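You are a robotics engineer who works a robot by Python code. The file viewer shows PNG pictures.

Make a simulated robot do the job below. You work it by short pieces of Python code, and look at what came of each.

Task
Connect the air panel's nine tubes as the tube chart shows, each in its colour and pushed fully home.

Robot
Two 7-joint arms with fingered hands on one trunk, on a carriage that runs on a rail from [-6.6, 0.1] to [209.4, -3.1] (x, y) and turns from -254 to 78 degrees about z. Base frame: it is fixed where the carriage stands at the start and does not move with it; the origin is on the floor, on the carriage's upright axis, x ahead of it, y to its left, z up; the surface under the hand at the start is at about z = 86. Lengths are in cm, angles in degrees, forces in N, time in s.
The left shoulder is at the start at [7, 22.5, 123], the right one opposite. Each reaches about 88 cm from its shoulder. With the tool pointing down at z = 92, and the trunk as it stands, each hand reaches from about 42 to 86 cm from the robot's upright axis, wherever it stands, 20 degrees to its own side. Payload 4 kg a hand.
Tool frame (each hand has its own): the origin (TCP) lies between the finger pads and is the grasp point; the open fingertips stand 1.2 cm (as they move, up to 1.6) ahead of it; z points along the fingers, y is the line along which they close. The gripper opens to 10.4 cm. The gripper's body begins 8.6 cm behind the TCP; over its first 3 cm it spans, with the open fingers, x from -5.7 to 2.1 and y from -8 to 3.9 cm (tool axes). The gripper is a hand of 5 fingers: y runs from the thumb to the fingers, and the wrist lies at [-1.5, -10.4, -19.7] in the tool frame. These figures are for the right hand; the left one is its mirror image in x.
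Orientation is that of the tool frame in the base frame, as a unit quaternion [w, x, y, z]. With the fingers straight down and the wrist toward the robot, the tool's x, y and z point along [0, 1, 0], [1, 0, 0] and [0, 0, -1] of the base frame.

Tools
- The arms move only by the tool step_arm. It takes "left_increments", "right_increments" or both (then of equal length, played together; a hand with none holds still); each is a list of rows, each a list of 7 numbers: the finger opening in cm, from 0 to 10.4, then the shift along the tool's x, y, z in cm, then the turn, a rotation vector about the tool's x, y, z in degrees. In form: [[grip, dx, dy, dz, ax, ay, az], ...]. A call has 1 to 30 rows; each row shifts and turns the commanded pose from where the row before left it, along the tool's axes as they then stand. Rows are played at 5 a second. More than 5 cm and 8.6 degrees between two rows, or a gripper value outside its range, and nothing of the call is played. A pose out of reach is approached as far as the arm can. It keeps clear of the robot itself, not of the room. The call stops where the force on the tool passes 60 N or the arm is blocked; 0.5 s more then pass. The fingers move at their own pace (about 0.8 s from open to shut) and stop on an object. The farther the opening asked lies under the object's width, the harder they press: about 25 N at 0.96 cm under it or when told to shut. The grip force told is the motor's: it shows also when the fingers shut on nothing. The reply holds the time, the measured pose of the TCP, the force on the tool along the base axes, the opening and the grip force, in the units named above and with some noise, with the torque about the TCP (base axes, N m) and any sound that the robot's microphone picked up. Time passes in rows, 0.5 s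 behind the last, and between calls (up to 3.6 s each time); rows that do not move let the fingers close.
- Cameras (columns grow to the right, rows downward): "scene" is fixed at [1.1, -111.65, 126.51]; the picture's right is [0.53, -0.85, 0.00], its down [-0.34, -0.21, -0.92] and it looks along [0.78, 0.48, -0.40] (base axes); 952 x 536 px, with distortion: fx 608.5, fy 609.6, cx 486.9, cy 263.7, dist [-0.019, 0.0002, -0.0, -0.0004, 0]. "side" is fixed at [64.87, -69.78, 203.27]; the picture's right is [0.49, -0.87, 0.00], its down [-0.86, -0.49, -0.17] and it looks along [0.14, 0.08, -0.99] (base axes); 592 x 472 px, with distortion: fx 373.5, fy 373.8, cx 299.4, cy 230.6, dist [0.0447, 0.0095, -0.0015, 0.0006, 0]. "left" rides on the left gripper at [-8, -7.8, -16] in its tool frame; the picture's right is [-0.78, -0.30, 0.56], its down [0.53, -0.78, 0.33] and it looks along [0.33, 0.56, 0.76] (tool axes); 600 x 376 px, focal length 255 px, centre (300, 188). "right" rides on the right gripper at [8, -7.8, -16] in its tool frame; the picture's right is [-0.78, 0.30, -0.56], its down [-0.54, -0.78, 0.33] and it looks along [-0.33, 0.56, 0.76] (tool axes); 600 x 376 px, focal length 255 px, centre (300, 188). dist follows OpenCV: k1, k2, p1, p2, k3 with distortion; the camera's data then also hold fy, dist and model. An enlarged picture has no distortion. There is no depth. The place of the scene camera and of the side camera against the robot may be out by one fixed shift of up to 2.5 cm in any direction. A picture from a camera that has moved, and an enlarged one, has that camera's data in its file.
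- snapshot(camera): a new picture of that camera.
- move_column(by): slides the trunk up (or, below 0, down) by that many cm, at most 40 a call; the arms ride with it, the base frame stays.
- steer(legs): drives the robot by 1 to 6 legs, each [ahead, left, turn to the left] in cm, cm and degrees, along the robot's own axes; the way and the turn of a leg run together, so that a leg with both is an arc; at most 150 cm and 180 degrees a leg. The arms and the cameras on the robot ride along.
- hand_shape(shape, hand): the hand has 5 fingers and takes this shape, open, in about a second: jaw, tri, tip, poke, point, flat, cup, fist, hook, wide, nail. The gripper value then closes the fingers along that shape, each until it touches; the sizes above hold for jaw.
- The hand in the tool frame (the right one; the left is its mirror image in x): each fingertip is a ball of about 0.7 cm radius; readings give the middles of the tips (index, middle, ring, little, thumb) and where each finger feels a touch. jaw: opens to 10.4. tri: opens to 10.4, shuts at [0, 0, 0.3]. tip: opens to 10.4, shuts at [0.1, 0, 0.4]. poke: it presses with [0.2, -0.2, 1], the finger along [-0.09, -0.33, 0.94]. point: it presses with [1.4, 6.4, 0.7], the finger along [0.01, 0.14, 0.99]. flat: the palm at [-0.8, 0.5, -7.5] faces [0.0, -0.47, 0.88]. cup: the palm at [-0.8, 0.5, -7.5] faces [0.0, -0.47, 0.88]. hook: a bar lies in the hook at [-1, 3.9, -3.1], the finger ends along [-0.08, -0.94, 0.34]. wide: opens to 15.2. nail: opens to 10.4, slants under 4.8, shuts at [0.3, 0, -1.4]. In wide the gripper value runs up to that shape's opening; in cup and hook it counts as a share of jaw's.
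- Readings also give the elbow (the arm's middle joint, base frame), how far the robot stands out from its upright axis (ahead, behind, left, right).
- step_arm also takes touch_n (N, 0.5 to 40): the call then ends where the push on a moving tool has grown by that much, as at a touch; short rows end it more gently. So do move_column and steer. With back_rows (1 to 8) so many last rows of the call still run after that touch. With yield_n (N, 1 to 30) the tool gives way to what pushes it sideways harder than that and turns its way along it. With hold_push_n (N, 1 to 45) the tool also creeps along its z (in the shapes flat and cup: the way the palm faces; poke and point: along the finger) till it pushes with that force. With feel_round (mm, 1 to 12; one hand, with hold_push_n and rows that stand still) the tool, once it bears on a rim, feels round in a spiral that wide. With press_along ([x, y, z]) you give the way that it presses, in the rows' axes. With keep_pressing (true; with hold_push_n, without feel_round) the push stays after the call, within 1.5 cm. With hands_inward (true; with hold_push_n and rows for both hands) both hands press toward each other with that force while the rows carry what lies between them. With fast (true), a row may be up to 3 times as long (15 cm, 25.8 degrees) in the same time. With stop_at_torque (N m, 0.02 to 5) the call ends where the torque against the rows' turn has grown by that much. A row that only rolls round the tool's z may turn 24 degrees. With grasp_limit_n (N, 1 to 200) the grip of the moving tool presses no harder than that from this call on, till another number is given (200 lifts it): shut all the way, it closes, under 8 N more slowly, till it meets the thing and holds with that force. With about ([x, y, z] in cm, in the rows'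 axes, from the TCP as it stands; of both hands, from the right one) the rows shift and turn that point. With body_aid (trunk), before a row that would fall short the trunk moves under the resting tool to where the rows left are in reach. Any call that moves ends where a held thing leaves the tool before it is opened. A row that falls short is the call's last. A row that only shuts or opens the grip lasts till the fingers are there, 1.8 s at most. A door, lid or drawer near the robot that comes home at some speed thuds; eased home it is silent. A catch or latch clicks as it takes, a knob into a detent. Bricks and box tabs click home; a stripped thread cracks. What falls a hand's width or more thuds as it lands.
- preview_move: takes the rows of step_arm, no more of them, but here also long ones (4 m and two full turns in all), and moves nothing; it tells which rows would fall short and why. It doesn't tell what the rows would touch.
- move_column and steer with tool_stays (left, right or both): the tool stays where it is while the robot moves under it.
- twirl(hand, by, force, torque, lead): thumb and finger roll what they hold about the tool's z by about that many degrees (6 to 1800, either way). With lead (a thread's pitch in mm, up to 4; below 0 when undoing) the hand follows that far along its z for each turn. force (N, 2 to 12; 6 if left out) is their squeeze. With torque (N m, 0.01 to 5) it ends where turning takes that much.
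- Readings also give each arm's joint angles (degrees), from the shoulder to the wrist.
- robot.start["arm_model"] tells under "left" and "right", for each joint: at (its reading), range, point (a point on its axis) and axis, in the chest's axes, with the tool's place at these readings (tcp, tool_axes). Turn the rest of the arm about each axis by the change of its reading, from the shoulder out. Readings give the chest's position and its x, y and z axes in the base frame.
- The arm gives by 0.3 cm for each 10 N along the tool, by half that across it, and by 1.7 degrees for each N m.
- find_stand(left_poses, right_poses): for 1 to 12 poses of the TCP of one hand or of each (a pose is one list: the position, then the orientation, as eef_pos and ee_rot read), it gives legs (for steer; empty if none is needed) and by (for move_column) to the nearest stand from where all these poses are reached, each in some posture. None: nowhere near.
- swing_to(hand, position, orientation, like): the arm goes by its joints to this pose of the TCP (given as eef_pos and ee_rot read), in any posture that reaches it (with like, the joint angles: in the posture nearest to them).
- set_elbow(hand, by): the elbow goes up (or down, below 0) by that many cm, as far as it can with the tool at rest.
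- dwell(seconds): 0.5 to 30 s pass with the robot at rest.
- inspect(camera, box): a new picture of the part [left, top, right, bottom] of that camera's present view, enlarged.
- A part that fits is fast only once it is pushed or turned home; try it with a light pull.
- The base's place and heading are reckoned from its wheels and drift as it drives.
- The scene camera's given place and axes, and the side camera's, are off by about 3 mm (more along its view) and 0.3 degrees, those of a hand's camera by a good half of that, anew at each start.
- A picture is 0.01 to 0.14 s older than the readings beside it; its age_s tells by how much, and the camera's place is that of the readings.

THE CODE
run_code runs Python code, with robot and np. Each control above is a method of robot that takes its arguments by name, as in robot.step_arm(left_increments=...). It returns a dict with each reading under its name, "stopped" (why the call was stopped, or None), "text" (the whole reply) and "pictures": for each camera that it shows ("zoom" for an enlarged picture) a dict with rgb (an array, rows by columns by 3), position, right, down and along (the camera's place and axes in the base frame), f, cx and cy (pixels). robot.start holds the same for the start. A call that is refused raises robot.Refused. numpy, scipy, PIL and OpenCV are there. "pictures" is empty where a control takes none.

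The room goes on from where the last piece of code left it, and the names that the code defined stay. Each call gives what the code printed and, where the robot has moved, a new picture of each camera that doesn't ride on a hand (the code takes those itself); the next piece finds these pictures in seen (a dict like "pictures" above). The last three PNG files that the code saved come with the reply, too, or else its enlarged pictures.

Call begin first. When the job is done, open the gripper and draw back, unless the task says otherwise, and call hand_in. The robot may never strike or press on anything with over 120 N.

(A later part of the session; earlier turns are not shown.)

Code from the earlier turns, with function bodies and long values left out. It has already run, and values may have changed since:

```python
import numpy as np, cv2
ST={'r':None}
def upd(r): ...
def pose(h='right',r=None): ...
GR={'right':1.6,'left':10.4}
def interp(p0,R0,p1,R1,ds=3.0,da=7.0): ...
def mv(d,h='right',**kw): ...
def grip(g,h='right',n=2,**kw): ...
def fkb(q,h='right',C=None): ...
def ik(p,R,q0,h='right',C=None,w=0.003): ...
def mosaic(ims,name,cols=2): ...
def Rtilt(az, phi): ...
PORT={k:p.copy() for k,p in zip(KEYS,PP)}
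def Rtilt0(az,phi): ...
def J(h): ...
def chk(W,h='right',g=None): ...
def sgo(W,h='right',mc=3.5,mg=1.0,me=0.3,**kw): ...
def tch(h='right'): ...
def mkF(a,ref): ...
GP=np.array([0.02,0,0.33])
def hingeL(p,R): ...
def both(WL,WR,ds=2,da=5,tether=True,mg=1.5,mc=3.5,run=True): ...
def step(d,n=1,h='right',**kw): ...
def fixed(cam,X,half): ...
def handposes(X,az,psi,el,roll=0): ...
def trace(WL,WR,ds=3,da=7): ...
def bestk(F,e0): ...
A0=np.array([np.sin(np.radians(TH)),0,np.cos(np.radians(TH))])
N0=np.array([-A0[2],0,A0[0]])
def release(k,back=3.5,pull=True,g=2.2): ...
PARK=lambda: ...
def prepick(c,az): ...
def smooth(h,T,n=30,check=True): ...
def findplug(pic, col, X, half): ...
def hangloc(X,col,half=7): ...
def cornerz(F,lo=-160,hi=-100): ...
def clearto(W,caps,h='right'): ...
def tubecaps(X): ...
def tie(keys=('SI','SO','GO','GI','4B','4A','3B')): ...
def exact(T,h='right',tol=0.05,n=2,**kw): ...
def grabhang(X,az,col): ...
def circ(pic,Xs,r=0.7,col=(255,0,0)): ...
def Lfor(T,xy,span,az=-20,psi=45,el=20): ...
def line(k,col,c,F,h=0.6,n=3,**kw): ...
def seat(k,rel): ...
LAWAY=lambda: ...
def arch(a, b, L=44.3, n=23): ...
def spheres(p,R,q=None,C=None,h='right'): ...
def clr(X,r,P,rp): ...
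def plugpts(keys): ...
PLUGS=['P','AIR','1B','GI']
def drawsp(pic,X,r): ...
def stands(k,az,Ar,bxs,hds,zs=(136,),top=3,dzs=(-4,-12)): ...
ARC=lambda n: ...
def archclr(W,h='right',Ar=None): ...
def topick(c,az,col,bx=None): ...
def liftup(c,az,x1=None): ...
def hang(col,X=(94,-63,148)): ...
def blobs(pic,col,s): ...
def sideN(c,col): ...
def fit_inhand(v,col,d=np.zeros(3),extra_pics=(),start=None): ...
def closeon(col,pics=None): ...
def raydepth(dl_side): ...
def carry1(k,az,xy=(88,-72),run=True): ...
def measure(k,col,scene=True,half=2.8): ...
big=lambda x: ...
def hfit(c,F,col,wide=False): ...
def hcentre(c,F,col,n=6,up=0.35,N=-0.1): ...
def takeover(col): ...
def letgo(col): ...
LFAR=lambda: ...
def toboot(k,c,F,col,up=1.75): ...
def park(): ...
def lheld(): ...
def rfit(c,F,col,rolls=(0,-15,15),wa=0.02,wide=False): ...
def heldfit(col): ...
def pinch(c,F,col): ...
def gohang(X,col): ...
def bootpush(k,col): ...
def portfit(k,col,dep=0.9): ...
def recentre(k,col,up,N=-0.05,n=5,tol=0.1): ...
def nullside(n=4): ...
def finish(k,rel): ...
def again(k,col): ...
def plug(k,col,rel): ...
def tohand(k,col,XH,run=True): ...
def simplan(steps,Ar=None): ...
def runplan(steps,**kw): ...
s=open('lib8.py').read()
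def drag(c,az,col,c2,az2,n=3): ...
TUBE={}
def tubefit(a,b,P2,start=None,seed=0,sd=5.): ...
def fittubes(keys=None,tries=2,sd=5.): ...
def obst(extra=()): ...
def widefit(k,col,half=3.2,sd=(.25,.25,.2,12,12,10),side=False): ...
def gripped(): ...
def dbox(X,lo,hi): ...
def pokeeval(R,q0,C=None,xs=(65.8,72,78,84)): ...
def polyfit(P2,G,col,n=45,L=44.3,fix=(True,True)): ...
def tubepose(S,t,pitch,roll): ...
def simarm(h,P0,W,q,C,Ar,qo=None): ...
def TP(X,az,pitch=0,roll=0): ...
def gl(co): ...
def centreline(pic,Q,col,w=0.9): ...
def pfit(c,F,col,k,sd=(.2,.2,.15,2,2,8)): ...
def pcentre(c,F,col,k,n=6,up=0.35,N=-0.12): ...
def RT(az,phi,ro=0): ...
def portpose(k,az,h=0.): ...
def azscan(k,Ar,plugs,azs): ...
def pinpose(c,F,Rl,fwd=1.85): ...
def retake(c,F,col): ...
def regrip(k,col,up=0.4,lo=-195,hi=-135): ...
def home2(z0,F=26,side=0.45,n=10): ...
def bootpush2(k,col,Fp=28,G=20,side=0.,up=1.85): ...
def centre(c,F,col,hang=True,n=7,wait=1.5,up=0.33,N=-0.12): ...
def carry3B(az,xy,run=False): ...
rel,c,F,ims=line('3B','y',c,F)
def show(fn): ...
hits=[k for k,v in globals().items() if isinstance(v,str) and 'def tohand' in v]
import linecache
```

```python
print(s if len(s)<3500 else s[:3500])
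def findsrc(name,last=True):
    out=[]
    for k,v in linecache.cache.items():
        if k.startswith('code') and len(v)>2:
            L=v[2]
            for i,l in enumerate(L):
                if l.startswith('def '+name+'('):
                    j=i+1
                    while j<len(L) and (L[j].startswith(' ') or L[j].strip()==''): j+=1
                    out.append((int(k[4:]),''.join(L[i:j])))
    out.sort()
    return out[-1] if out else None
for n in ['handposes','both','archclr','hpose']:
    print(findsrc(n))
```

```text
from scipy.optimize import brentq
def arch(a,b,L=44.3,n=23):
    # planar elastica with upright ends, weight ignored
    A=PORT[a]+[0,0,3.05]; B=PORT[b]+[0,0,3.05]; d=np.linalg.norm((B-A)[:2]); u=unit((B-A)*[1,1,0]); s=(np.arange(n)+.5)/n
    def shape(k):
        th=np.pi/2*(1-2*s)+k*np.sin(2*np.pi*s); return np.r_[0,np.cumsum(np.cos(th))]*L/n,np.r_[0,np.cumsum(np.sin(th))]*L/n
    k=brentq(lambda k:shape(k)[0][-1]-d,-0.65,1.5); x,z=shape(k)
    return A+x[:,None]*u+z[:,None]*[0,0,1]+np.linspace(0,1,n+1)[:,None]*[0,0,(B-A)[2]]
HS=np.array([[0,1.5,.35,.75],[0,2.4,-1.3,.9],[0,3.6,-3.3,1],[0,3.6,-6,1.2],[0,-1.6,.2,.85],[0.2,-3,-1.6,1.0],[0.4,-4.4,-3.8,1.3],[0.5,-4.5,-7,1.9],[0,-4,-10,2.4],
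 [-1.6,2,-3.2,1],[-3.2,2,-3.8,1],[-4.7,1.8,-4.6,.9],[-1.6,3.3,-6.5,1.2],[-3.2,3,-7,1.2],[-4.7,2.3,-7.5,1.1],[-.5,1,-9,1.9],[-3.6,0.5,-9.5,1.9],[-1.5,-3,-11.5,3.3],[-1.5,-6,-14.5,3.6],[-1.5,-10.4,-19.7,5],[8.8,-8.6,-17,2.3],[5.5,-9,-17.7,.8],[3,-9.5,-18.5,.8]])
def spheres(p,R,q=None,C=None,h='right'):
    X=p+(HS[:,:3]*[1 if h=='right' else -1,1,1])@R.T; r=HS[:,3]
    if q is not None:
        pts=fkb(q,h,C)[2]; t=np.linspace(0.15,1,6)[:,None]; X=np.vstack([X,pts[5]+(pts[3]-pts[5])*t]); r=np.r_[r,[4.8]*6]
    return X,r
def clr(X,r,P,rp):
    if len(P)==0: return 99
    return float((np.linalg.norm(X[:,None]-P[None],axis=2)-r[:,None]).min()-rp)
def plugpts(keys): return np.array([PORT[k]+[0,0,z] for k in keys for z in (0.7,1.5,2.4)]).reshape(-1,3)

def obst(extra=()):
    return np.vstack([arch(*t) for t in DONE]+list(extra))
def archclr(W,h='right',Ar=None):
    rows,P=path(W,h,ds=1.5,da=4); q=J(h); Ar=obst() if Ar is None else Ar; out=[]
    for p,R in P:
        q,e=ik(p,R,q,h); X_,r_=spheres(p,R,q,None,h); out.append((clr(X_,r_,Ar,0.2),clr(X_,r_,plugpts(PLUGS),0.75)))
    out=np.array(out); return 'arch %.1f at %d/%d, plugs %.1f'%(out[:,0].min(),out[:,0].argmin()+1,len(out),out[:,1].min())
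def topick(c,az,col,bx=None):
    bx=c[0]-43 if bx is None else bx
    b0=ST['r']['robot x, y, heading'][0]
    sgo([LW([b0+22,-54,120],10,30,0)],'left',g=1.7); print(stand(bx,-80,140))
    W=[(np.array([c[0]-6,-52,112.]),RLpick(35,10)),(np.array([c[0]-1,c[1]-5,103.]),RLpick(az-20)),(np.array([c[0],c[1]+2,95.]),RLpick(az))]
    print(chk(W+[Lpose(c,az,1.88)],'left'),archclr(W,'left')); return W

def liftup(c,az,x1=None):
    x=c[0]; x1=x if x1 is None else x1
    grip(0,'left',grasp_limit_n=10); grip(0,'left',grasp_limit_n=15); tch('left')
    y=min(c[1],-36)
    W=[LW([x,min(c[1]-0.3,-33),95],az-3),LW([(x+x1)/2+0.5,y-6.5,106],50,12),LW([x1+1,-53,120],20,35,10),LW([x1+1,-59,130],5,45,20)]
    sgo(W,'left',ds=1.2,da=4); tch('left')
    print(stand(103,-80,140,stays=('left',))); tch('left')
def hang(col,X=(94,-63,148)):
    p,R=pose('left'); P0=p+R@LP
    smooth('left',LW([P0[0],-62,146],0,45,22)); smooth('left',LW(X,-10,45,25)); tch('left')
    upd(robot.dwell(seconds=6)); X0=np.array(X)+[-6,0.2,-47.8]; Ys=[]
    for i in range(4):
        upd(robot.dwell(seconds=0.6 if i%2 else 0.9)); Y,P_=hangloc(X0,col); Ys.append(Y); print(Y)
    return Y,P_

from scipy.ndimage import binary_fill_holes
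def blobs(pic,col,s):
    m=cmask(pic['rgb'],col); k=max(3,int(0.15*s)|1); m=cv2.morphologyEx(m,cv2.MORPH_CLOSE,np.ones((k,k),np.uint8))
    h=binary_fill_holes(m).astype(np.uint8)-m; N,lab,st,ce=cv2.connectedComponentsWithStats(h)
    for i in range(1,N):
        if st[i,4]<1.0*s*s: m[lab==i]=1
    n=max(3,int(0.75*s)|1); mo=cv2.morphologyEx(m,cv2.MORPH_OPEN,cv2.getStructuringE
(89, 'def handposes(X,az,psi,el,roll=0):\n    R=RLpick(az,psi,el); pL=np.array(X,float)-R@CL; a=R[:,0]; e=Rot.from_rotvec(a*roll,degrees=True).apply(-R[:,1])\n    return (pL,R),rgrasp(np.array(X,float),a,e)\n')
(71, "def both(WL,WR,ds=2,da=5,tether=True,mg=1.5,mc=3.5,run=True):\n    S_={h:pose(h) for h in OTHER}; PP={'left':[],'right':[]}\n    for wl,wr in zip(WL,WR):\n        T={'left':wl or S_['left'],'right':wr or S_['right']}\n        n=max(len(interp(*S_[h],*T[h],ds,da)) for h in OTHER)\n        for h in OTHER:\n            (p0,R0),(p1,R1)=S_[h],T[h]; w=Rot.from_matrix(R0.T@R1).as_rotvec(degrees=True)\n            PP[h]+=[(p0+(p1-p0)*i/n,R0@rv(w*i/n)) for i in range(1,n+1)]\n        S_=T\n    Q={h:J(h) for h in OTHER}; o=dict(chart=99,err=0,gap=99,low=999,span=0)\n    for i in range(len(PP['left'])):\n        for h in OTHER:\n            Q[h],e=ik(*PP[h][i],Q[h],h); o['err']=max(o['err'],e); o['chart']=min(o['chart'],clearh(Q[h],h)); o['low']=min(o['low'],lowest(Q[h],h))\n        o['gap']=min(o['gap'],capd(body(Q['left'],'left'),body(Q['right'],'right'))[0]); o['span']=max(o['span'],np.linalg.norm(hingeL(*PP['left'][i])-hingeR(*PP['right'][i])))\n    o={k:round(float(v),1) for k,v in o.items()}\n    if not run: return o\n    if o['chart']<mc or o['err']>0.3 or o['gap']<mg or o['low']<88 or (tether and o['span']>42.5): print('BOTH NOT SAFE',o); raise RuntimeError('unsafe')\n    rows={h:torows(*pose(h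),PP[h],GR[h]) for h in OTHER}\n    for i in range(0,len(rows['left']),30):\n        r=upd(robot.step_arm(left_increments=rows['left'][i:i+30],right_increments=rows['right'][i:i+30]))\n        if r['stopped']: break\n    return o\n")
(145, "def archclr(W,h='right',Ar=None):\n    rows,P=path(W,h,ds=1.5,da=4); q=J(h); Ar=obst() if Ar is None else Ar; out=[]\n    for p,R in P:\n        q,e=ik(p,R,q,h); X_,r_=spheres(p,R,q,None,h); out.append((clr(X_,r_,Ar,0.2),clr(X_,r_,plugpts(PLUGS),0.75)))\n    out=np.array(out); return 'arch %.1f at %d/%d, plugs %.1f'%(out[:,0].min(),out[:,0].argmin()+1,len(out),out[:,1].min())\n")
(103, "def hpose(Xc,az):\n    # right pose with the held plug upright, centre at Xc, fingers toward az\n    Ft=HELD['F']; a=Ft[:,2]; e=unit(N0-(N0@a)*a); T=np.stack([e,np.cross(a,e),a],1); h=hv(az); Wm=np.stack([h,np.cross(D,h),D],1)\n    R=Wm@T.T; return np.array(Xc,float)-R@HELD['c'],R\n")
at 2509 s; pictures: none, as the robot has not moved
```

```python
i=s.find('def tohand'); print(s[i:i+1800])
print(findsrc('tohand'))
for n in ['takeover','letgo','closeon','runplan','simplan','Rtilt0','Rtilt','RT']:
    x=findsrc(n); print(x[1] if x else n+' none')
```

```text
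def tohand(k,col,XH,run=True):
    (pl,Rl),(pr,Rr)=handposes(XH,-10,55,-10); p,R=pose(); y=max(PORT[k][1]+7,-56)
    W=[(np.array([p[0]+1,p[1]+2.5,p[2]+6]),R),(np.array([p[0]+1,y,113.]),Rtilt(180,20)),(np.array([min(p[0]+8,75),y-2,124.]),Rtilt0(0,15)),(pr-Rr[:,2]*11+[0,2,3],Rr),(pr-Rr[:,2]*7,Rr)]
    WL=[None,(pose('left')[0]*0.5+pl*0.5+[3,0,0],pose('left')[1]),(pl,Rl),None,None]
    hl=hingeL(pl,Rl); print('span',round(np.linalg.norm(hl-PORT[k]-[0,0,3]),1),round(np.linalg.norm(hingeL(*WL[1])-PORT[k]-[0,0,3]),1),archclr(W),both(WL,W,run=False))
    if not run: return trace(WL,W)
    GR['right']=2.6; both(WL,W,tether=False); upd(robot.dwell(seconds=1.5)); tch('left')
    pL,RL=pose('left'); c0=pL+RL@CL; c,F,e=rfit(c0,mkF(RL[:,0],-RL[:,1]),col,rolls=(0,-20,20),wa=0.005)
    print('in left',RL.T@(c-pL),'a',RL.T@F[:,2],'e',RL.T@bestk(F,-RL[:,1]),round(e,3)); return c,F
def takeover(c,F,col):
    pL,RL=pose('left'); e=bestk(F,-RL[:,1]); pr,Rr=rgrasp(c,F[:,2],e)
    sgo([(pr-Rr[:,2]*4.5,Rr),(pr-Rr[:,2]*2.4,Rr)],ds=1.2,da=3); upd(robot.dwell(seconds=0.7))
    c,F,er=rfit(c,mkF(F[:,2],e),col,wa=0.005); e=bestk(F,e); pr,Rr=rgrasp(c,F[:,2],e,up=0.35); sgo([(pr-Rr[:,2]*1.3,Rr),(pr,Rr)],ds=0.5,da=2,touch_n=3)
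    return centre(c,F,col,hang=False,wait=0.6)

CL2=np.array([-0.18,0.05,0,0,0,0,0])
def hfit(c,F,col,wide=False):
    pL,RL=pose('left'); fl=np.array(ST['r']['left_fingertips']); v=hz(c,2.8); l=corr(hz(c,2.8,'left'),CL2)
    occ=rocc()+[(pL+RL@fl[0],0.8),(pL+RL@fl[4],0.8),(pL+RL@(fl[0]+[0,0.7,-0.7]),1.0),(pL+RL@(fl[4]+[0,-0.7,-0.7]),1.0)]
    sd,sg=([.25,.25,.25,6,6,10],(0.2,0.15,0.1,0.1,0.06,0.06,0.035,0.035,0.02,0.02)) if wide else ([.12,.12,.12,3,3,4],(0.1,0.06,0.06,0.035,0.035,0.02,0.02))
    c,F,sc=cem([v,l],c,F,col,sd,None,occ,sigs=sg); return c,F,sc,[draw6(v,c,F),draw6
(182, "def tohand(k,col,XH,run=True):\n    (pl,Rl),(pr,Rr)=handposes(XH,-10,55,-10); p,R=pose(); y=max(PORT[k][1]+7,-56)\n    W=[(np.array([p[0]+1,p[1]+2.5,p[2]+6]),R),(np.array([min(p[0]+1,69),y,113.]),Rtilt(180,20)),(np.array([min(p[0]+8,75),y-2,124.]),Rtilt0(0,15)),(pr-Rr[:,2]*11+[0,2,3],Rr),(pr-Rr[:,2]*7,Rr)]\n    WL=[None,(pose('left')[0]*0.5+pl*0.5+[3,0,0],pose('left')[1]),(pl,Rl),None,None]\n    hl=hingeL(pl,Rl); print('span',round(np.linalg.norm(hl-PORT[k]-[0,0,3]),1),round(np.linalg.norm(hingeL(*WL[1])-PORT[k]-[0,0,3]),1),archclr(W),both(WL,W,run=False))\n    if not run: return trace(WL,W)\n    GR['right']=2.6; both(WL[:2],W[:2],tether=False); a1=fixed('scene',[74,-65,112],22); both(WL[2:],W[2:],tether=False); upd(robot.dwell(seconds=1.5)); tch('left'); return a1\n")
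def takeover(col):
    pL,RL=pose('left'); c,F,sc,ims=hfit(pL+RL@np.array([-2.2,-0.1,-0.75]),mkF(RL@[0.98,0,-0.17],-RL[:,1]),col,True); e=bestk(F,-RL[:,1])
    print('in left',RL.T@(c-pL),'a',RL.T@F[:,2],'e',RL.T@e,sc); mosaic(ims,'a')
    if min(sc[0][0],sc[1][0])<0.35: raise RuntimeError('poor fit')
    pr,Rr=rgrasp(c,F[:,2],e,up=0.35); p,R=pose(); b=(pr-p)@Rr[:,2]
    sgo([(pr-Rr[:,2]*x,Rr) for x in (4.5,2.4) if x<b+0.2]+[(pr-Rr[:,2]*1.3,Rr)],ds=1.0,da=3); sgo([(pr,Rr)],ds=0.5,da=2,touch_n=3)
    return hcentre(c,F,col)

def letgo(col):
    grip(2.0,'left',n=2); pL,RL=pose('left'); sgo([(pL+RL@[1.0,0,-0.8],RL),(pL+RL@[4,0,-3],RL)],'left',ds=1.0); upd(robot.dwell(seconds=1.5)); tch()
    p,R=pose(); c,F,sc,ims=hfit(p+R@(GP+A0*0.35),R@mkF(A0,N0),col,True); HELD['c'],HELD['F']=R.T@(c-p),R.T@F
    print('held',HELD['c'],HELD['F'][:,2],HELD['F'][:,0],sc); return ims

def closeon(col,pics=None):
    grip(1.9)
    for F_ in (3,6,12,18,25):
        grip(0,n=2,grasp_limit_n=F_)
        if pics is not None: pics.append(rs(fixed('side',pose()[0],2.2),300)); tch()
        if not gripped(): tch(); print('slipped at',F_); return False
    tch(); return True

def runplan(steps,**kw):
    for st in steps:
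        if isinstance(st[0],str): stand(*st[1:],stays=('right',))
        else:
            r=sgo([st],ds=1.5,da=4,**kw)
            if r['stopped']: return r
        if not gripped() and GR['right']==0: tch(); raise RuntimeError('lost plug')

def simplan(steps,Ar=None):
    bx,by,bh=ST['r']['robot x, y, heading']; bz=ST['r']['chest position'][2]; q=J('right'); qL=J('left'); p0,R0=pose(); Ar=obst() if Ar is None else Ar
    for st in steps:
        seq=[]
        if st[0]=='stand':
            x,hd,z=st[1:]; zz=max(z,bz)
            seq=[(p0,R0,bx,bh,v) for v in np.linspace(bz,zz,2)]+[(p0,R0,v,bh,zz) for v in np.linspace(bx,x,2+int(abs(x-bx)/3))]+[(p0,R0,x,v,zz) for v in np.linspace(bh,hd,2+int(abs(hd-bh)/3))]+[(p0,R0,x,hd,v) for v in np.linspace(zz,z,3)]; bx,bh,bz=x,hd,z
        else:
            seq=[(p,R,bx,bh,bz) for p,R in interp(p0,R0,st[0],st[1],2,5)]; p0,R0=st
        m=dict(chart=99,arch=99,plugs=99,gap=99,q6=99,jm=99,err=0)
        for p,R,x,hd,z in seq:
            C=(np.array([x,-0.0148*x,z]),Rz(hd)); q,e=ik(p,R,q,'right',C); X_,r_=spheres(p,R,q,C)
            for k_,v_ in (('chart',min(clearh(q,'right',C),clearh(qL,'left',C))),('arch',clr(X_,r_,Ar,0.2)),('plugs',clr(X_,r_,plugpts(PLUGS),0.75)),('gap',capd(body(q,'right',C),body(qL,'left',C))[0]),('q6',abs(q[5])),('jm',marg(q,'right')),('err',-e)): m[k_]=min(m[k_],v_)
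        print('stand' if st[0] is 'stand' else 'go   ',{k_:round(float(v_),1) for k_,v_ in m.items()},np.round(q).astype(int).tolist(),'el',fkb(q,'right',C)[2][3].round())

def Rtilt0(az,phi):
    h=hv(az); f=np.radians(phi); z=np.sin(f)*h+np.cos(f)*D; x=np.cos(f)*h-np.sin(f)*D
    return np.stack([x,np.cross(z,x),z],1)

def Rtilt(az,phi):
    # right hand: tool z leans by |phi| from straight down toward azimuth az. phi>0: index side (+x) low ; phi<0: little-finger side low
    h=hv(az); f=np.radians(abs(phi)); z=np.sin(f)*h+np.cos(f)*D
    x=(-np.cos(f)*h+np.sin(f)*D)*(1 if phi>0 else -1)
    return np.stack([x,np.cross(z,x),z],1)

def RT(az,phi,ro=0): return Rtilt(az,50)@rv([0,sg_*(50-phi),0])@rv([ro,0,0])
at 2509 s; pictures: none, as the robot has not moved
```

```python
for n in ['trace','hingeL','Lfor','obst','LAWAY','LFAR']:
    x=findsrc(n); print(x[1] if x else n+' none')
def bez(P0,d0,P1,d1,L=44.3,n=30):
    # cubic from P0 (leaving along d0) to P1 (arriving along d1), with about length L
    from scipy.optimize import brentq
    t=np.linspace(0,1,n)[:,None]
    def cv(k): return (1-t)**3*P0+3*(1-t)**2*t*(P0+k*d0)+3*(1-t)*t**2*(P1-k*d1)+t**3*P1
    f=lambda k: np.linalg.norm(np.diff(cv(k),axis=0),axis=1).sum()-L
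    k=brentq(f,0.1,60) if f(0.1)<0 else 0.1
    return cv(k)
XH=np.array([92,-68,118.])
(pl,Rl),(pr,Rr)=handposes(XH,-10,55,-10); p,R=pose()
print(pr,Rr, J('right'), fkb(J('right'),'right')[2][[3,5]])
pL,RL=pose('left'); T0=bez(PORT['3B']+[0,0,3.05],np.array([0,0,1.]),hingeL(pL,RL),RL[:,0]); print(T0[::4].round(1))
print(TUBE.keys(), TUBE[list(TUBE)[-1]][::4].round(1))
```

```text
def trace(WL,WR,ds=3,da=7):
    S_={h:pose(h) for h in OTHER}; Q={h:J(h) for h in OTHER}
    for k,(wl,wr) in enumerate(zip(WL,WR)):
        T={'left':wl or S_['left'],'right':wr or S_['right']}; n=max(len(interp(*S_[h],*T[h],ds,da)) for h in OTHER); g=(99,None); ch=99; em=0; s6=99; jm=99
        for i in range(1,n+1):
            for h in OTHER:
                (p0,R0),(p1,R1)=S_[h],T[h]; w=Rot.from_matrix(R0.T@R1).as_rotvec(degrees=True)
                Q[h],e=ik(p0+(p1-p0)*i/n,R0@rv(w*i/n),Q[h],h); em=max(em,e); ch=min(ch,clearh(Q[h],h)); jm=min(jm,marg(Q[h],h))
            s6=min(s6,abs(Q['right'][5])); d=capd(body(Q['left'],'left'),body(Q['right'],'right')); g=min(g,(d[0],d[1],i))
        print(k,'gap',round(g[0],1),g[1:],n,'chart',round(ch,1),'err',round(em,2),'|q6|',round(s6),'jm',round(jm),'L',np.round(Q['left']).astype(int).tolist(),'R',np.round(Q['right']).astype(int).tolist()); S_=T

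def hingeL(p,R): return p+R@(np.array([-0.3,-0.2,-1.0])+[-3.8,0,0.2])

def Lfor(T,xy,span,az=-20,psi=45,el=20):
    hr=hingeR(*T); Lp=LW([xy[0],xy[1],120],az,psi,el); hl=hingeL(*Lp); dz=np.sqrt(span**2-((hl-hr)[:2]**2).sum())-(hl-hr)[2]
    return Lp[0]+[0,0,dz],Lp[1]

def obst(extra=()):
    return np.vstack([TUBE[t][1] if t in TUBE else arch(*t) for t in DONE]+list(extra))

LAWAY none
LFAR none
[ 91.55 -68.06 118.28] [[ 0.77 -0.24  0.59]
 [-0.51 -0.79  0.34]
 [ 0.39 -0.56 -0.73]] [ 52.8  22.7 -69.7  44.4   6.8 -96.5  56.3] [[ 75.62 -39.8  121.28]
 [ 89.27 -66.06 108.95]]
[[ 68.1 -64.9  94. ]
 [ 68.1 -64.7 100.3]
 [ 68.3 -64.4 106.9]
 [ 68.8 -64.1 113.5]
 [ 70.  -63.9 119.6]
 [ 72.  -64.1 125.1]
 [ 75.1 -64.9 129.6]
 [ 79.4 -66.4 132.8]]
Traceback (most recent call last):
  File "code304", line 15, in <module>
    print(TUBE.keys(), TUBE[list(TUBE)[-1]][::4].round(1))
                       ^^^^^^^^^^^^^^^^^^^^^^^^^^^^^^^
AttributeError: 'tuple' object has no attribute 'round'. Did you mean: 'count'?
at 2509 s; pictures: none, as the robot has not moved
```

```python
print(TUBE[('3A','SO')][1][::4].round(1))
def perleg(W,Ar,h='right'):
    p0,R0=pose(h); q=J(h)
    for w in W:
        m=[99,99]
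        for p_,R_ in interp(p0,R0,w[0],w[1],1.5,4):
            q,e=ik(p_,R_,q,h); X_,r_=spheres(p_,R_,q,None,h)
            m=[min(m[0],clr(X_,r_,Ar,0.2)),min(m[1],clr(X_,r_,plugpts(PLUGS),0.75))]
        print(np.round(w[0],1),'clr %.1f plugs %.1f'%tuple(m)); p0,R0=w
p,R=pose()
W=[(p+np.array([4.5,-2.2,1.5]),R),(np.array([82,-67,99.]),Rtilt(165,45)),(np.array([83,-59,106.]),Rtilt(180,30)),(np.array([79,-55,115.]),Rtilt(180,12)),(np.array([78,-57,124.]),Rtilt0(0,15)),(pr-Rr[:,2]*11+[0,2,3],Rr),(pr-Rr[:,2]*7,Rr)]
WL=[None,None,None,None,(pose('left')[0]*0.5+pl*0.5+[3,0,0],pose('left')[1]),(pl,Rl),None]
trace(WL,W)
perleg(W,obst()); perleg(W,T0)
print(np.linalg.norm(hingeL(pl,Rl)-PORT['3B']-[0,0,3]),np.linalg.norm(hingeL(*WL[4])-PORT['3B']-[0,0,3]),np.linalg.norm(hingeL(*pose('left'))-PORT['3B']-[0,0,3]))
```

```text
[[ 68.1 -61.5  94. ]
 [ 68.6 -61.   98.2]
 [ 69.9 -60.4 102.3]
 [ 71.6 -60.9 106.5]
 [ 73.5 -63.4 109.7]
 [ 74.6 -67.4 110.7]
 [ 74.2 -71.4 109.2]
 [ 72.8 -73.9 105.9]
 [ 71.1 -74.6 101.9]
 [ 69.2 -74.   97.8]
 [ 68.3 -73.5  93.5]]
0 gap 7.6 ((4, 0), 2) 2 chart 10.5 err 0.0 |q6| 94 jm 8 L [93, -15, -92, 68, 11, -54, 66] R [57, 14, -70, 32, 6, -94, 55]
1 gap 9.0 ((4, 0), 1) 3 chart 7.4 err 0.0 |q6| 98 jm 8 L [93, -15, -92, 68, 11, -54, 66] R [53, 26, -72, 69, 7, -99, 52]
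2 gap 6.0 ((4, 1), 4) 4 chart 5.3 err 0.0 |q6| 99 jm 8 L [93, -15, -92, 68, 11, -54, 66] R [47, 46, -66, 111, 15, -99, 53]
3 gap -3.3 ((4, 1), 4) 4 chart 6.7 err 0.0 |q6| 89 jm 8 L [93, -15, -92, 68, 11, -54, 66] R [45, 67, -50, 128, 38, -89, 57]
4 gap -2.4 ((4, 2), 1) 4 chart 14.8 err 0.0 |q6| 65 jm 11 L [84, -2, -97, 81, -1, -53, 73] R [46, 82, -38, 121, 71, -65, 54]
5 gap 10.8 ((4, 2), 1) 6 chart 14.5 err 0.0 |q6| 74 jm 17 L [64, -2, -92, 75, -32, -60, 110] R [75, 44, -44, 69, 77, -98, 62]
6 gap 10.5 ((3, 3), 3) 3 chart 15.4 err 0.0 |q6| 92 jm 19 L [64, -2, -92, 75, -32, -60, 110] R [69, 42, -45, 70, 75, -92, 63]
[ 75.5 -69.2  97.2] clr 1.8 plugs 4.0
[ 82. -67.  99.] clr 3.4 plugs 7.7
[ 83. -59. 106.] clr 6.2 plugs 13.6
[ 79. -55. 115.] clr 7.3 plugs 18.2
[ 78. -57. 124.] clr 9.6 plugs 23.9
[ 85.  -69.8 129.3] clr 14.4 plugs 31.0
[ 87.4 -70.5 123.4] clr 13.8 plugs 31.2
[ 75.5 -69.2  97.2] clr 3.9 plugs 4.0
[ 82. -67.  99.] clr 8.2 plugs 7.7
[ 83. -59. 106.] clr 11.7 plugs 13.6
[ 79. -55. 115.] clr 6.7 plugs 18.2
[ 78. -57. 124.] clr 3.1 plugs 23.9
[ 85.  -69.8 129.3] clr -0.9 plugs 31.0
[ 87.4 -70.5 123.4] clr 0.9 plugs 31.2
33.013669077298125 37.19125655298803 41.492311482815744
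at 2509 s; pictures: none, as the robot has not moved
```

```python
pL,RL=pose('left')
W=[(p+np.array([4.5,-2.2,1.5]),R),(np.array([82,-67,99.]),Rtilt(165,45)),(np.array([80,-58,104.]),Rtilt(180,30)),(np.array([72,-53,113.]),Rtilt(180,20)),(np.array([74,-56,124.]),Rtilt0(0,15)),(pr-Rr[:,2]*11+[0,2,3],Rr),(pr-Rr[:,2]*7,Rr)]
L1=(np.array([90,-72,130.5]),RL); L2=(np.array([94,-71,126.]),RL)
WL=[None,L1,None,L2,None,(pl,Rl),None]
trace(WL,W)
T1=bez(PORT['3B']+[0,0,3.05],np.array([0,0,1.]),hingeL(*L2),RL[:,0])
perleg(W,obst()); perleg(W,T1)
print([np.linalg.norm(hingeL(*x)-PORT['3B']-[0,0,3]) for x in (L1,L2)])
```

```text
0 gap 7.6 ((4, 0), 2) 2 chart 10.5 err 0.0 |q6| 94 jm 8 L [93, -15, -92, 68, 11, -54, 66] R [57, 14, -70, 32, 6, -94, 55]
1 gap 7.6 ((4, 1), 3) 3 chart 7.4 err 0.0 |q6| 98 jm 11 L [89, -7, -94, 71, 6, -49, 69] R [53, 26, -72, 69, 7, -99, 52]
2 gap 4.1 ((4, 1), 4) 4 chart 4.9 err 0.0 |q6| 95 jm 15 L [89, -7, -94, 71, 6, -49, 69] R [44, 51, -66, 112, 14, -95, 55]
3 gap 0.9 ((4, 1), 2) 5 chart 7.4 err 0.0 |q6| 83 jm 14 L [84, 0, -96, 79, -1, -49, 73] R [43, 78, -56, 130, 34, -83, 57]
4 gap 3.0 ((4, 4), 1) 5 chart 17.6 err 0.0 |q6| 56 jm 15 L [84, 0, -96, 79, -1, -49, 73] R [51, 92, -47, 120, 78, -56, 48]
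5 gap 13.7 ((3, 3), 5) 7 chart 16.3 err 0.0 |q6| 66 jm 19 L [62, -2, -91, 75, -33, -59, 109] R [77, 46, -50, 69, 81, -96, 63]
6 gap 10.5 ((3, 3), 3) 3 chart 16.4 err 0.0 |q6| 89 jm 21 L [62, -2, -91, 75, -33, -59, 109] R [72, 44, -51, 70, 79, -89, 63]
[ 75.5 -69.2  97.2] clr 1.8 plugs 4.0
[ 82. -67.  99.] clr 3.4 plugs 7.7
[ 80. -58. 104.] clr 4.6 plugs 13.1
[ 72. -53. 113.] clr 4.7 plugs 14.4
[ 74. -56. 124.] clr 8.1 plugs 20.5
[ 85.  -69.8 129.3] clr 14.1 plugs 30.0
[ 87.4 -70.5 123.4] clr 13.8 plugs 31.2
[ 75.5 -69.2  97.2] clr 3.9 plugs 4.0
[ 82. -67.  99.] clr 7.3 plugs 7.7
[ 80. -58. 104.] clr 6.8 plugs 13.1
[ 72. -53. 113.] clr 4.5 plugs 14.4
[ 74. -56. 124.] clr 5.5 plugs 20.5
[ 85.  -69.8 129.3] clr 4.0 plugs 30.0
[ 87.4 -70.5 123.4] clr 0.2 plugs 31.2
[np.float64(40.41735674153242), np.float64(38.58444629085938)]
at 2509 s; pictures: none, as the robot has not moved
```

```python
L1=(np.array([92,-73,128.5]),RL); L2=(np.array([98,-72,122.]),RL)
W[2]=(np.array([77,-58,103.]),Rtilt(180,32))
WL=[None,L1,(np.array([94,-74,127.]),RL),L2,None,(pl,Rl),None]
trace(WL,W); perleg(W,obst())
print([np.linalg.norm(hingeL(*x)-PORT['3B']-[0,0,3]) for x in (L1,WL[2],L2)], both(WL,W,run=False))
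```

```text
0 gap 7.6 ((4, 0), 2) 2 chart 10.5 err 0.0 |q6| 94 jm 8 L [93, -15, -92, 68, 11, -54, 66] R [57, 14, -70, 32, 6, -94, 55]
1 gap 6.1 ((4, 1), 4) 4 chart 7.4 err 0.0 |q6| 98 jm 11 L [87, -5, -95, 71, 4, -46, 70] R [52, 26, -72, 69, 7, -99, 52]
2 gap 3.4 ((4, 1), 3) 4 chart 4.8 err 0.0 |q6| 92 jm 16 L [85, -3, -95, 71, 1, -44, 71] R [43, 55, -67, 111, 13, -92, 54]
3 gap 3.4 ((4, 1), 1) 5 chart 8.1 err 0.0 |q6| 83 jm 14 L [80, 5, -97, 79, -7, -45, 75] R [44, 79, -57, 130, 34, -83, 57]
4 gap 7.8 ((4, 4), 1) 5 chart 17.6 err 0.0 |q6| 56 jm 15 L [80, 5, -97, 79, -7, -45, 75] R [52, 92, -48, 120, 78, -56, 48]
5 gap 14.5 ((3, 3), 7) 7 chart 16.4 err 0.0 |q6| 66 jm 20 L [61, -2, -89, 75, -34, -59, 107] R [78, 46, -50, 69, 82, -95, 63]
6 gap 10.5 ((3, 3), 3) 3 chart 16.5 err 0.0 |q6| 89 jm 21 L [61, -2, -89, 75, -34, -59, 107] R [72, 44, -52, 70, 80, -89, 63]
[ 75.5 -69.2  97.2] clr 1.8 plugs 4.0
[ 82. -67.  99.] clr 3.4 plugs 7.7
[ 77. -58. 103.] clr 2.5 plugs 11.4
[ 72. -53. 113.] clr 2.8 plugs 12.0
[ 74. -56. 124.] clr 8.1 plugs 20.5
[ 85.  -69.8 129.3] clr 14.1 plugs 30.0
[ 87.4 -70.5 123.4] clr 13.8 plugs 31.2
[np.float64(39.80092969213615), np.float64(39.80582933564829), np.float64(38.22311314817755)] {'chart': 4.8, 'err': 0.0, 'gap': 3.3, 'low': 99.3, 'span': 36.7}
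at 2509 s; pictures: none, as the robot has not moved
```

```python
GR['right']=2.0
both(WL[:2],W[:2],tether=False); GR['right']=2.6
both(WL[2:4],W[2:4],tether=False); a1=fixed('scene',[74,-65,112],22)
both(WL[4:],W[4:],tether=False); upd(robot.dwell(seconds=1.5)); tch('left')
```

```text
l touch [[-0.3, 0.13, -0.91], [-0.28, -0.41, -0.97]]  tips [-0.55, 0.51, -1.4] [-0.25, -0.9, -1.52] w 0.02 7.0 F [-0.15, 0.0, -0.18]
at 2521 s; pictures: scene, side, 3223_zoom.png
```

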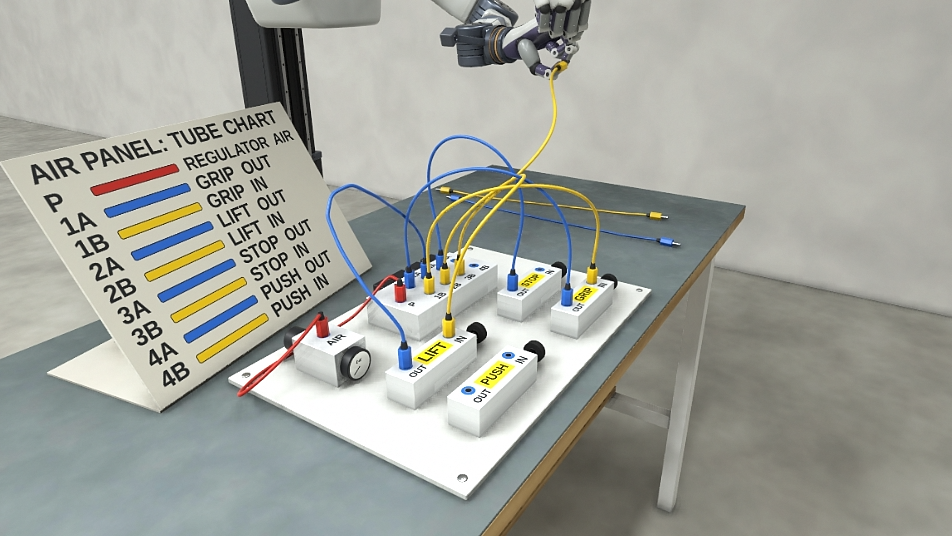

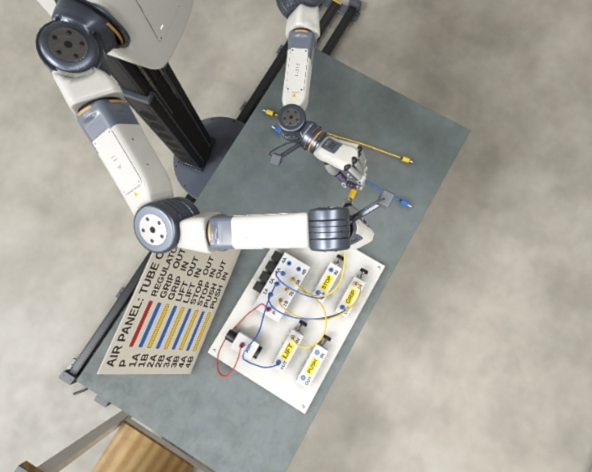

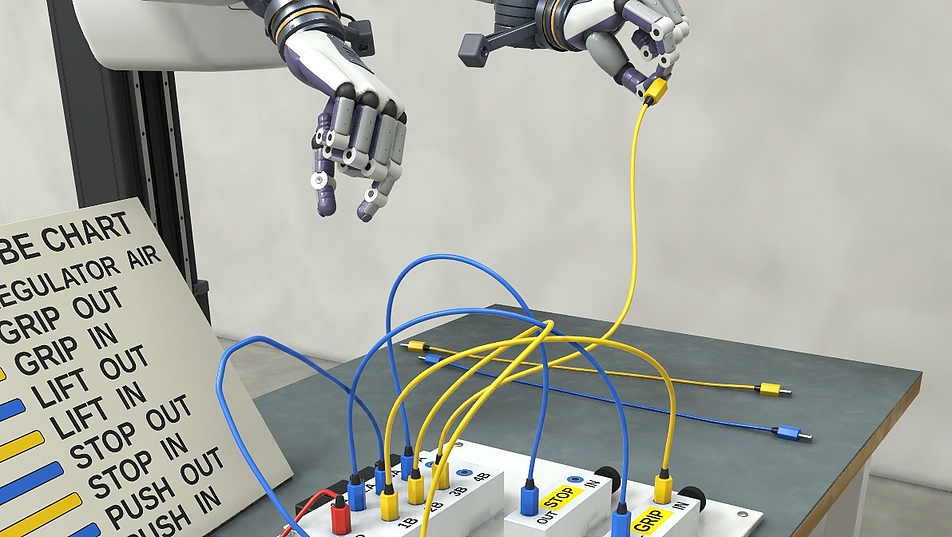

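```python
c,F,ims=takeover('y'); mosaic(ims,'b')
```

```text
in left [-2.16 -0.28 -0.33] a [ 0.94  0.04 -0.34] e [ 0.1  -0.98  0.15] [[0.66, 0.23, 0.34], [0.73, 0.26, 0.64]]
  centre: along 0.03 y 0.49 N -0.09 turn 20.3 [[0.78, 0.0, 0.45], [0.53, 0.15, 0.24]]
  centre: along 0.18 y 0.03 N 0.11 turn 3.8 [[0.83, 0.04, 0.55], [0.73, 0.25, None]]
  centre: along 0.15 y -0.01 N 0.0 turn 4.2 [[0.84, 0.09, 0.54], [0.69, 0.19, None]]
  centre: along 0.3 y 0.4 N 0.29 turn 21.0 [[0.84, 0.67, 0.6], [0.59, 0.01, 0.07]]
  centre: along -0.35 y 0.04 N 0.21 turn 3.4 [[0.82, 0.28, 0.52], [0.55, 0.26, 0.1]]
  centre: along 0.27 y 0.03 N -0.15 turn 3.2 [[0.82, 0.27, 0.51], [0.65, None, None]]
Traceback (most recent call last):
  File "code309", line 1, in <module>
    c,F,ims=takeover('y'); mosaic(ims,'b')
            ~~~~~~~~^^^^^
RuntimeError: not centred
at 2538 s; pictures: scene, side, a.png
```

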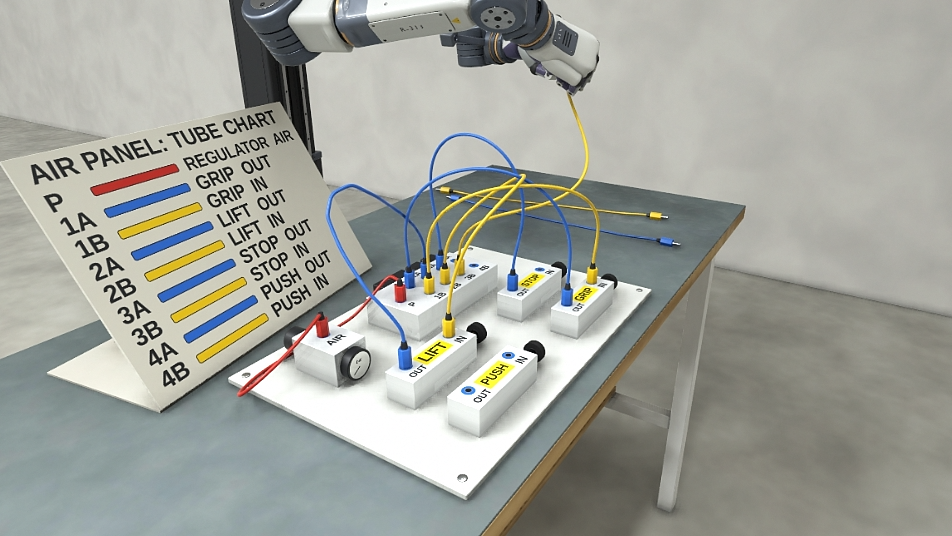

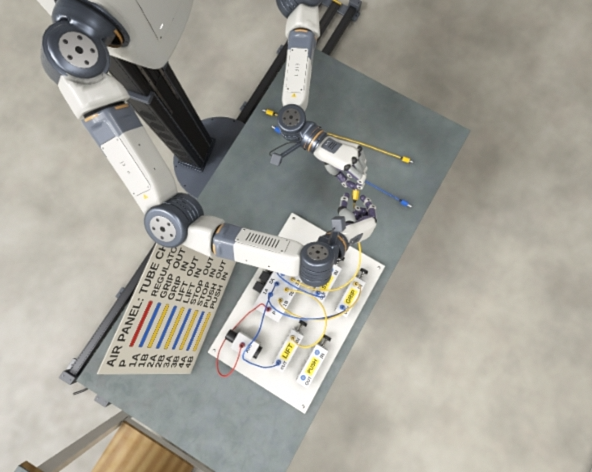

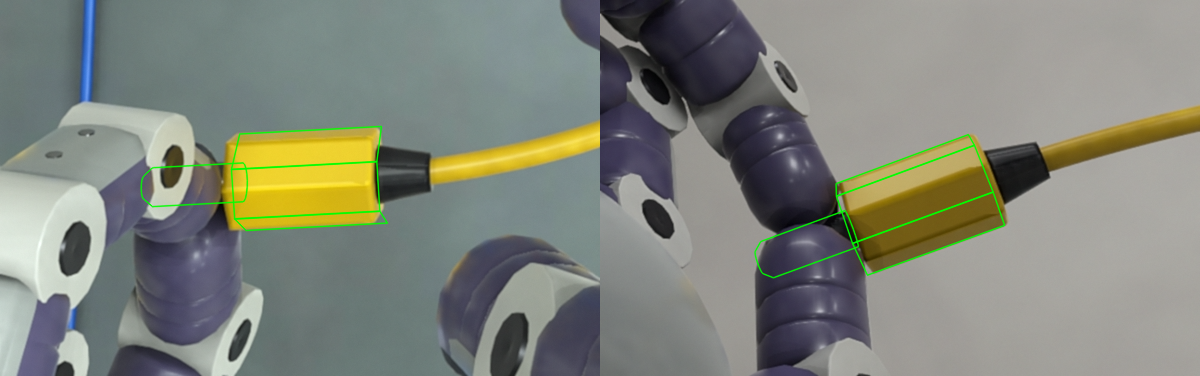

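```python
x=findsrc('hcentre'); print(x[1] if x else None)
tch(); tch('left')
pL,RL=pose('left'); c,F,sc,ims=hfit(pL+RL@np.array([-2.2,-0.1,-0.75]),mkF(RL@[0.98,0,-0.17],-RL[:,1]),'y',True); e=bestk(F,-RL[:,1])
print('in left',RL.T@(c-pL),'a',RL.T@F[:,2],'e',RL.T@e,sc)
p,R=pose(); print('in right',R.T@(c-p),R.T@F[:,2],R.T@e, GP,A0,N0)
mosaic(ims+[fixed('side',c,5)['rgb'] if isinstance(fixed('side',c,5),dict) else fixed('side',c,5)],'a')
```

```text
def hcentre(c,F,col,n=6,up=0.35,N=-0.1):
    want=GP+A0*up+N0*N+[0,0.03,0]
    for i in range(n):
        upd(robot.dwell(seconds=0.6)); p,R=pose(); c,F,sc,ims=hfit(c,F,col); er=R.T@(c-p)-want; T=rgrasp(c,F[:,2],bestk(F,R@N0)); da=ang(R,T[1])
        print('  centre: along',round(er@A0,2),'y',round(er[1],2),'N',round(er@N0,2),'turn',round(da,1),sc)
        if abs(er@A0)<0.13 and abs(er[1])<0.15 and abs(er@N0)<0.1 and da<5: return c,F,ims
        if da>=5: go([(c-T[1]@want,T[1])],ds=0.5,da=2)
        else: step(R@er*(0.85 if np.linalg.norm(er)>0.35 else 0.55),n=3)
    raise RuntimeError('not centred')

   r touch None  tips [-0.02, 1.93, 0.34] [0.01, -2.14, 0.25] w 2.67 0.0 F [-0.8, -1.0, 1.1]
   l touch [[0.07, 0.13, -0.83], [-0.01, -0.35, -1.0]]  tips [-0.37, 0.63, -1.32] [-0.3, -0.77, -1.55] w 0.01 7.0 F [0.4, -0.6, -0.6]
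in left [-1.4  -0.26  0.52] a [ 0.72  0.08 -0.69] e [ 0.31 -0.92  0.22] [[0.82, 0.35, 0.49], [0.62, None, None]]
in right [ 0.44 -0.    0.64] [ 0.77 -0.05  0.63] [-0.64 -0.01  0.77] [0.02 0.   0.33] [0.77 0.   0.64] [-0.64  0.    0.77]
at 2538 s; pictures: a.png
```

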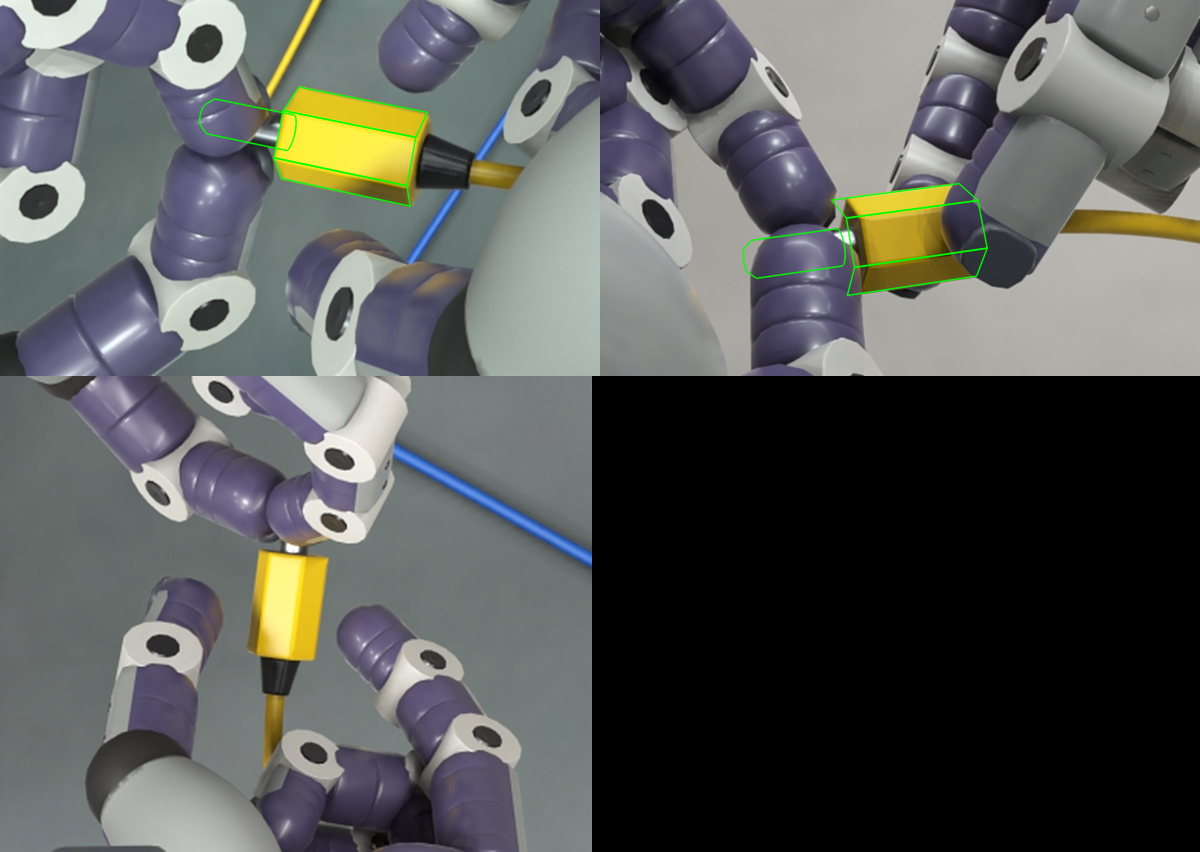

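```python
p,R=pose(); step(R@(A0*0.22+N0*0.05),n=3); upd(robot.dwell(seconds=0.5))
c,F,sc,ims=hfit(c,F,'y'); p,R=pose(); e=bestk(F,R@N0)
print('in right',R.T@(c-p),(R.T@(c-p)-GP)@A0,(R.T@(c-p)-GP)@N0,R.T@F[:,2],R.T@e,sc)
al=(R.T@(c-p)-GP)@A0; nn=(R.T@(c-p)-GP)@N0
if 0.1<al<0.5 and abs(nn+0.1)<0.15 and abs((R.T@e)[1])<0.15:
    closeon('y'); tch('left')
    c,F,sc,ims=hfit(c,F,'y'); p,R=pose(); e=bestk(F,R@N0)
    print('in right',R.T@(c-p),(R.T@(c-p)-GP)@A0,(R.T@(c-p)-GP)@N0,R.T@F[:,2],R.T@e,sc)
mosaic(ims+[fixed('side',c,5)],'a')
```

```text
in right [0.35 0.11 0.6 ] 0.4214221890318155 -0.005245083986432659 [ 0.77 -0.06  0.63] [-0.63 -0.02  0.77] [[0.0, 0.12, 0.11], [0.0, None, None]]
   r touch None  tips [0.17, 0.34, 0.42] [0.01, -0.73, 0.33] w 0.0 3.5 F [0.06, -0.15, -0.13]
slipped at 3
   l touch None  tips [-0.53, 0.37, -1.41] [-0.13, -0.64, -1.57] w 0.01 15.0 F [0.13, 0.01, 0.12]
in right [0.36 0.12 0.62] 0.4405027292708202 0.0029077409073869527 [ 0.77 -0.09  0.63] [-0.63  0.02  0.78] [[0.0, 0.15, 0.28], [0.0, None, 0.2]]
at 2542 s; pictures: scene, side, a.png
```

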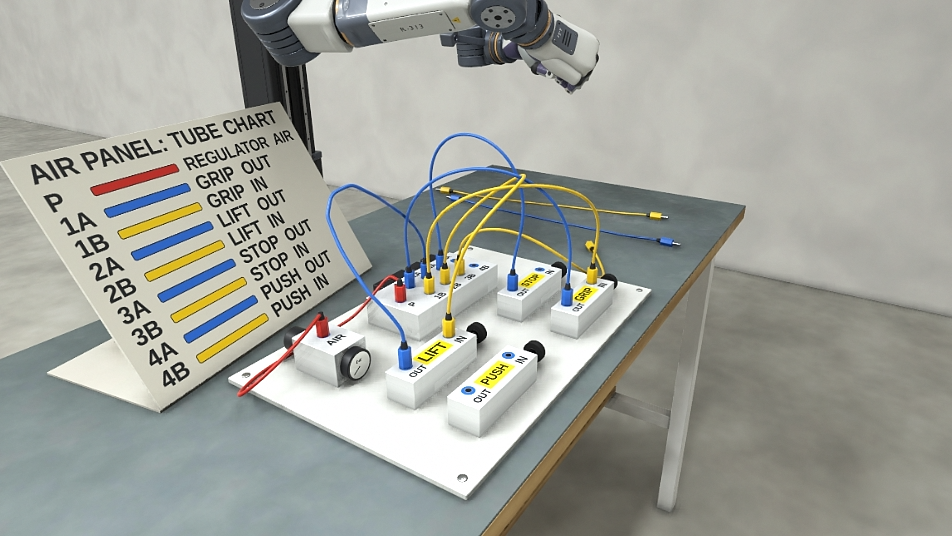

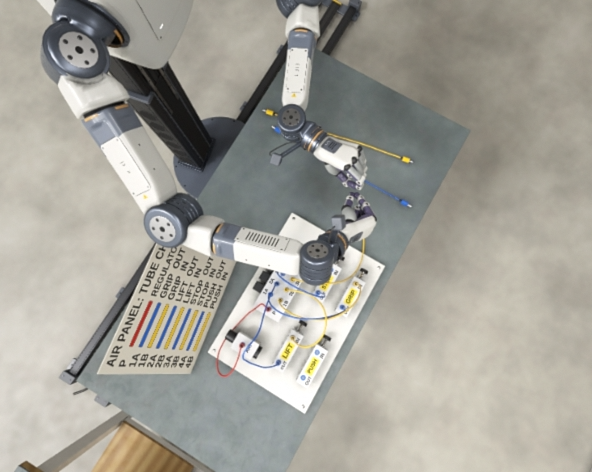

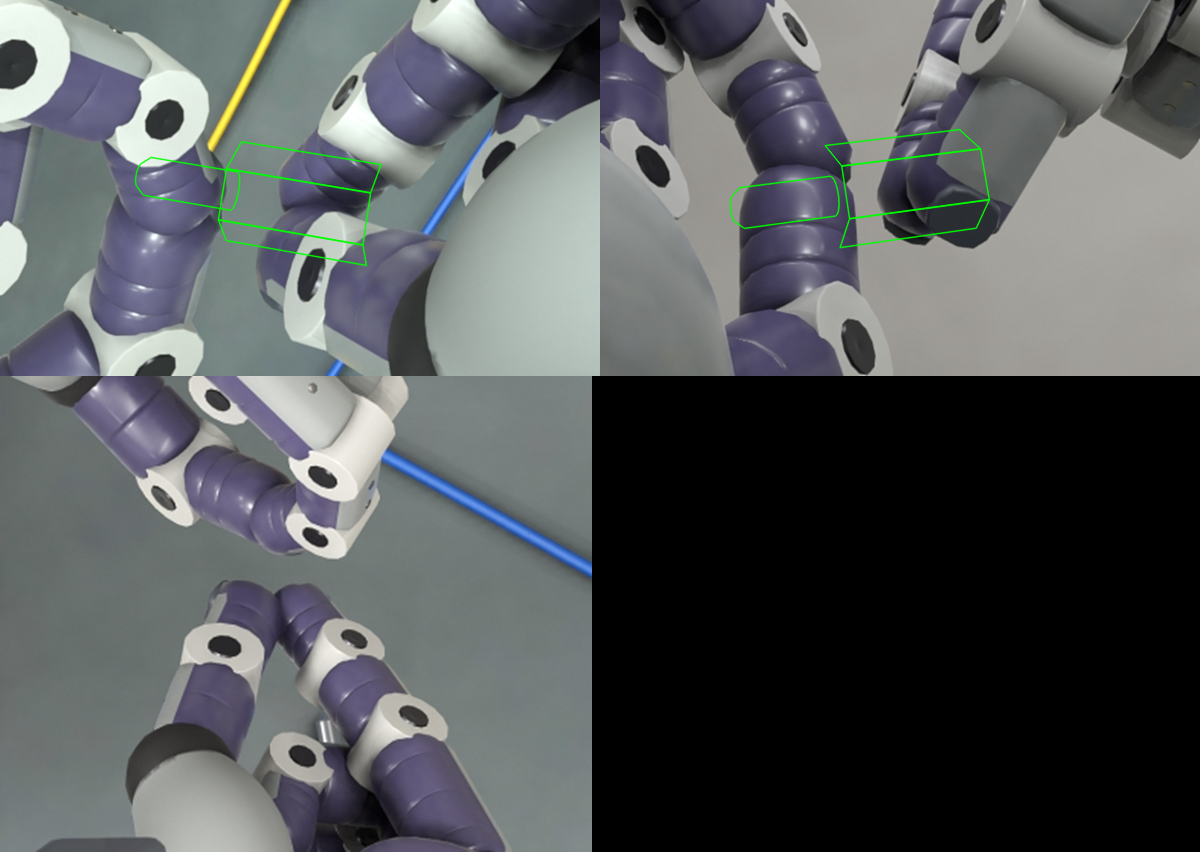

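```python
print(ST['r'].get('text','')[-300:])
grip(2.6); grip(1.7,'left')
p,R=pose(); sgo([(p-R[:,2]*5+[0,0,2],R)])
pL,RL=pose('left'); print(pL,RL); print(LAWAY(),LFAR())
sgo([LAWAY()],'left')
W=[(np.array([78,-58,126.]),Rtilt0(0,15))]; print(chk(W),archclr(W)); sgo(W)
a=fixed('side',[86,-72,87],16); b=fixed('scene',[86,-72,88],14)
```

```text
joints allow a turn about the tool's z of: [100.0, -50.0]
trunk travel left (down, up): [-89.6, 4.4]
robot x, y, heading: [103.14, -1.58, -79.8]
stands out: [71.5, 37.6, 128.4, 131.6]
chest position: [103.0, -1.55, 140.13]
chest axes: [[0.1774, -0.9841, 0.0], [0.9841, 0.1774, 0.0], [0.0, 0.0, 1.0]]
[ 93.83 -69.23 117.35] [[ 0.97  0.04 -0.24]
 [-0.17 -0.59 -0.79]
 [-0.18  0.81 -0.57]]
(array([113.25, -57.12, 117.2 ]), array([[ 0.98, -0.12, -0.12],
       [-0.17, -0.7 , -0.7 ],
       [ 0.  ,  0.71, -0.71]])) (array([131.77, -50.76, 121.03]), array([[ 0.98,  0.14,  0.1 ],
       [ 0.17, -0.81, -0.56],
       [-0.  ,  0.57, -0.82]]))
{'chart': 9.8, 'err': 0.0, 'gap': 30.1, 'low': 121.6, 'jm': 25.1, 'q': [46, 79, -32, 119, 72, -70, 52], 'pv': 'every row is in reach'} arch 12.1 at 3/13, plugs 27.7
at 2549 s; pictures: scene, side, 3281_zoom.png, 3282_zoom.png
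```

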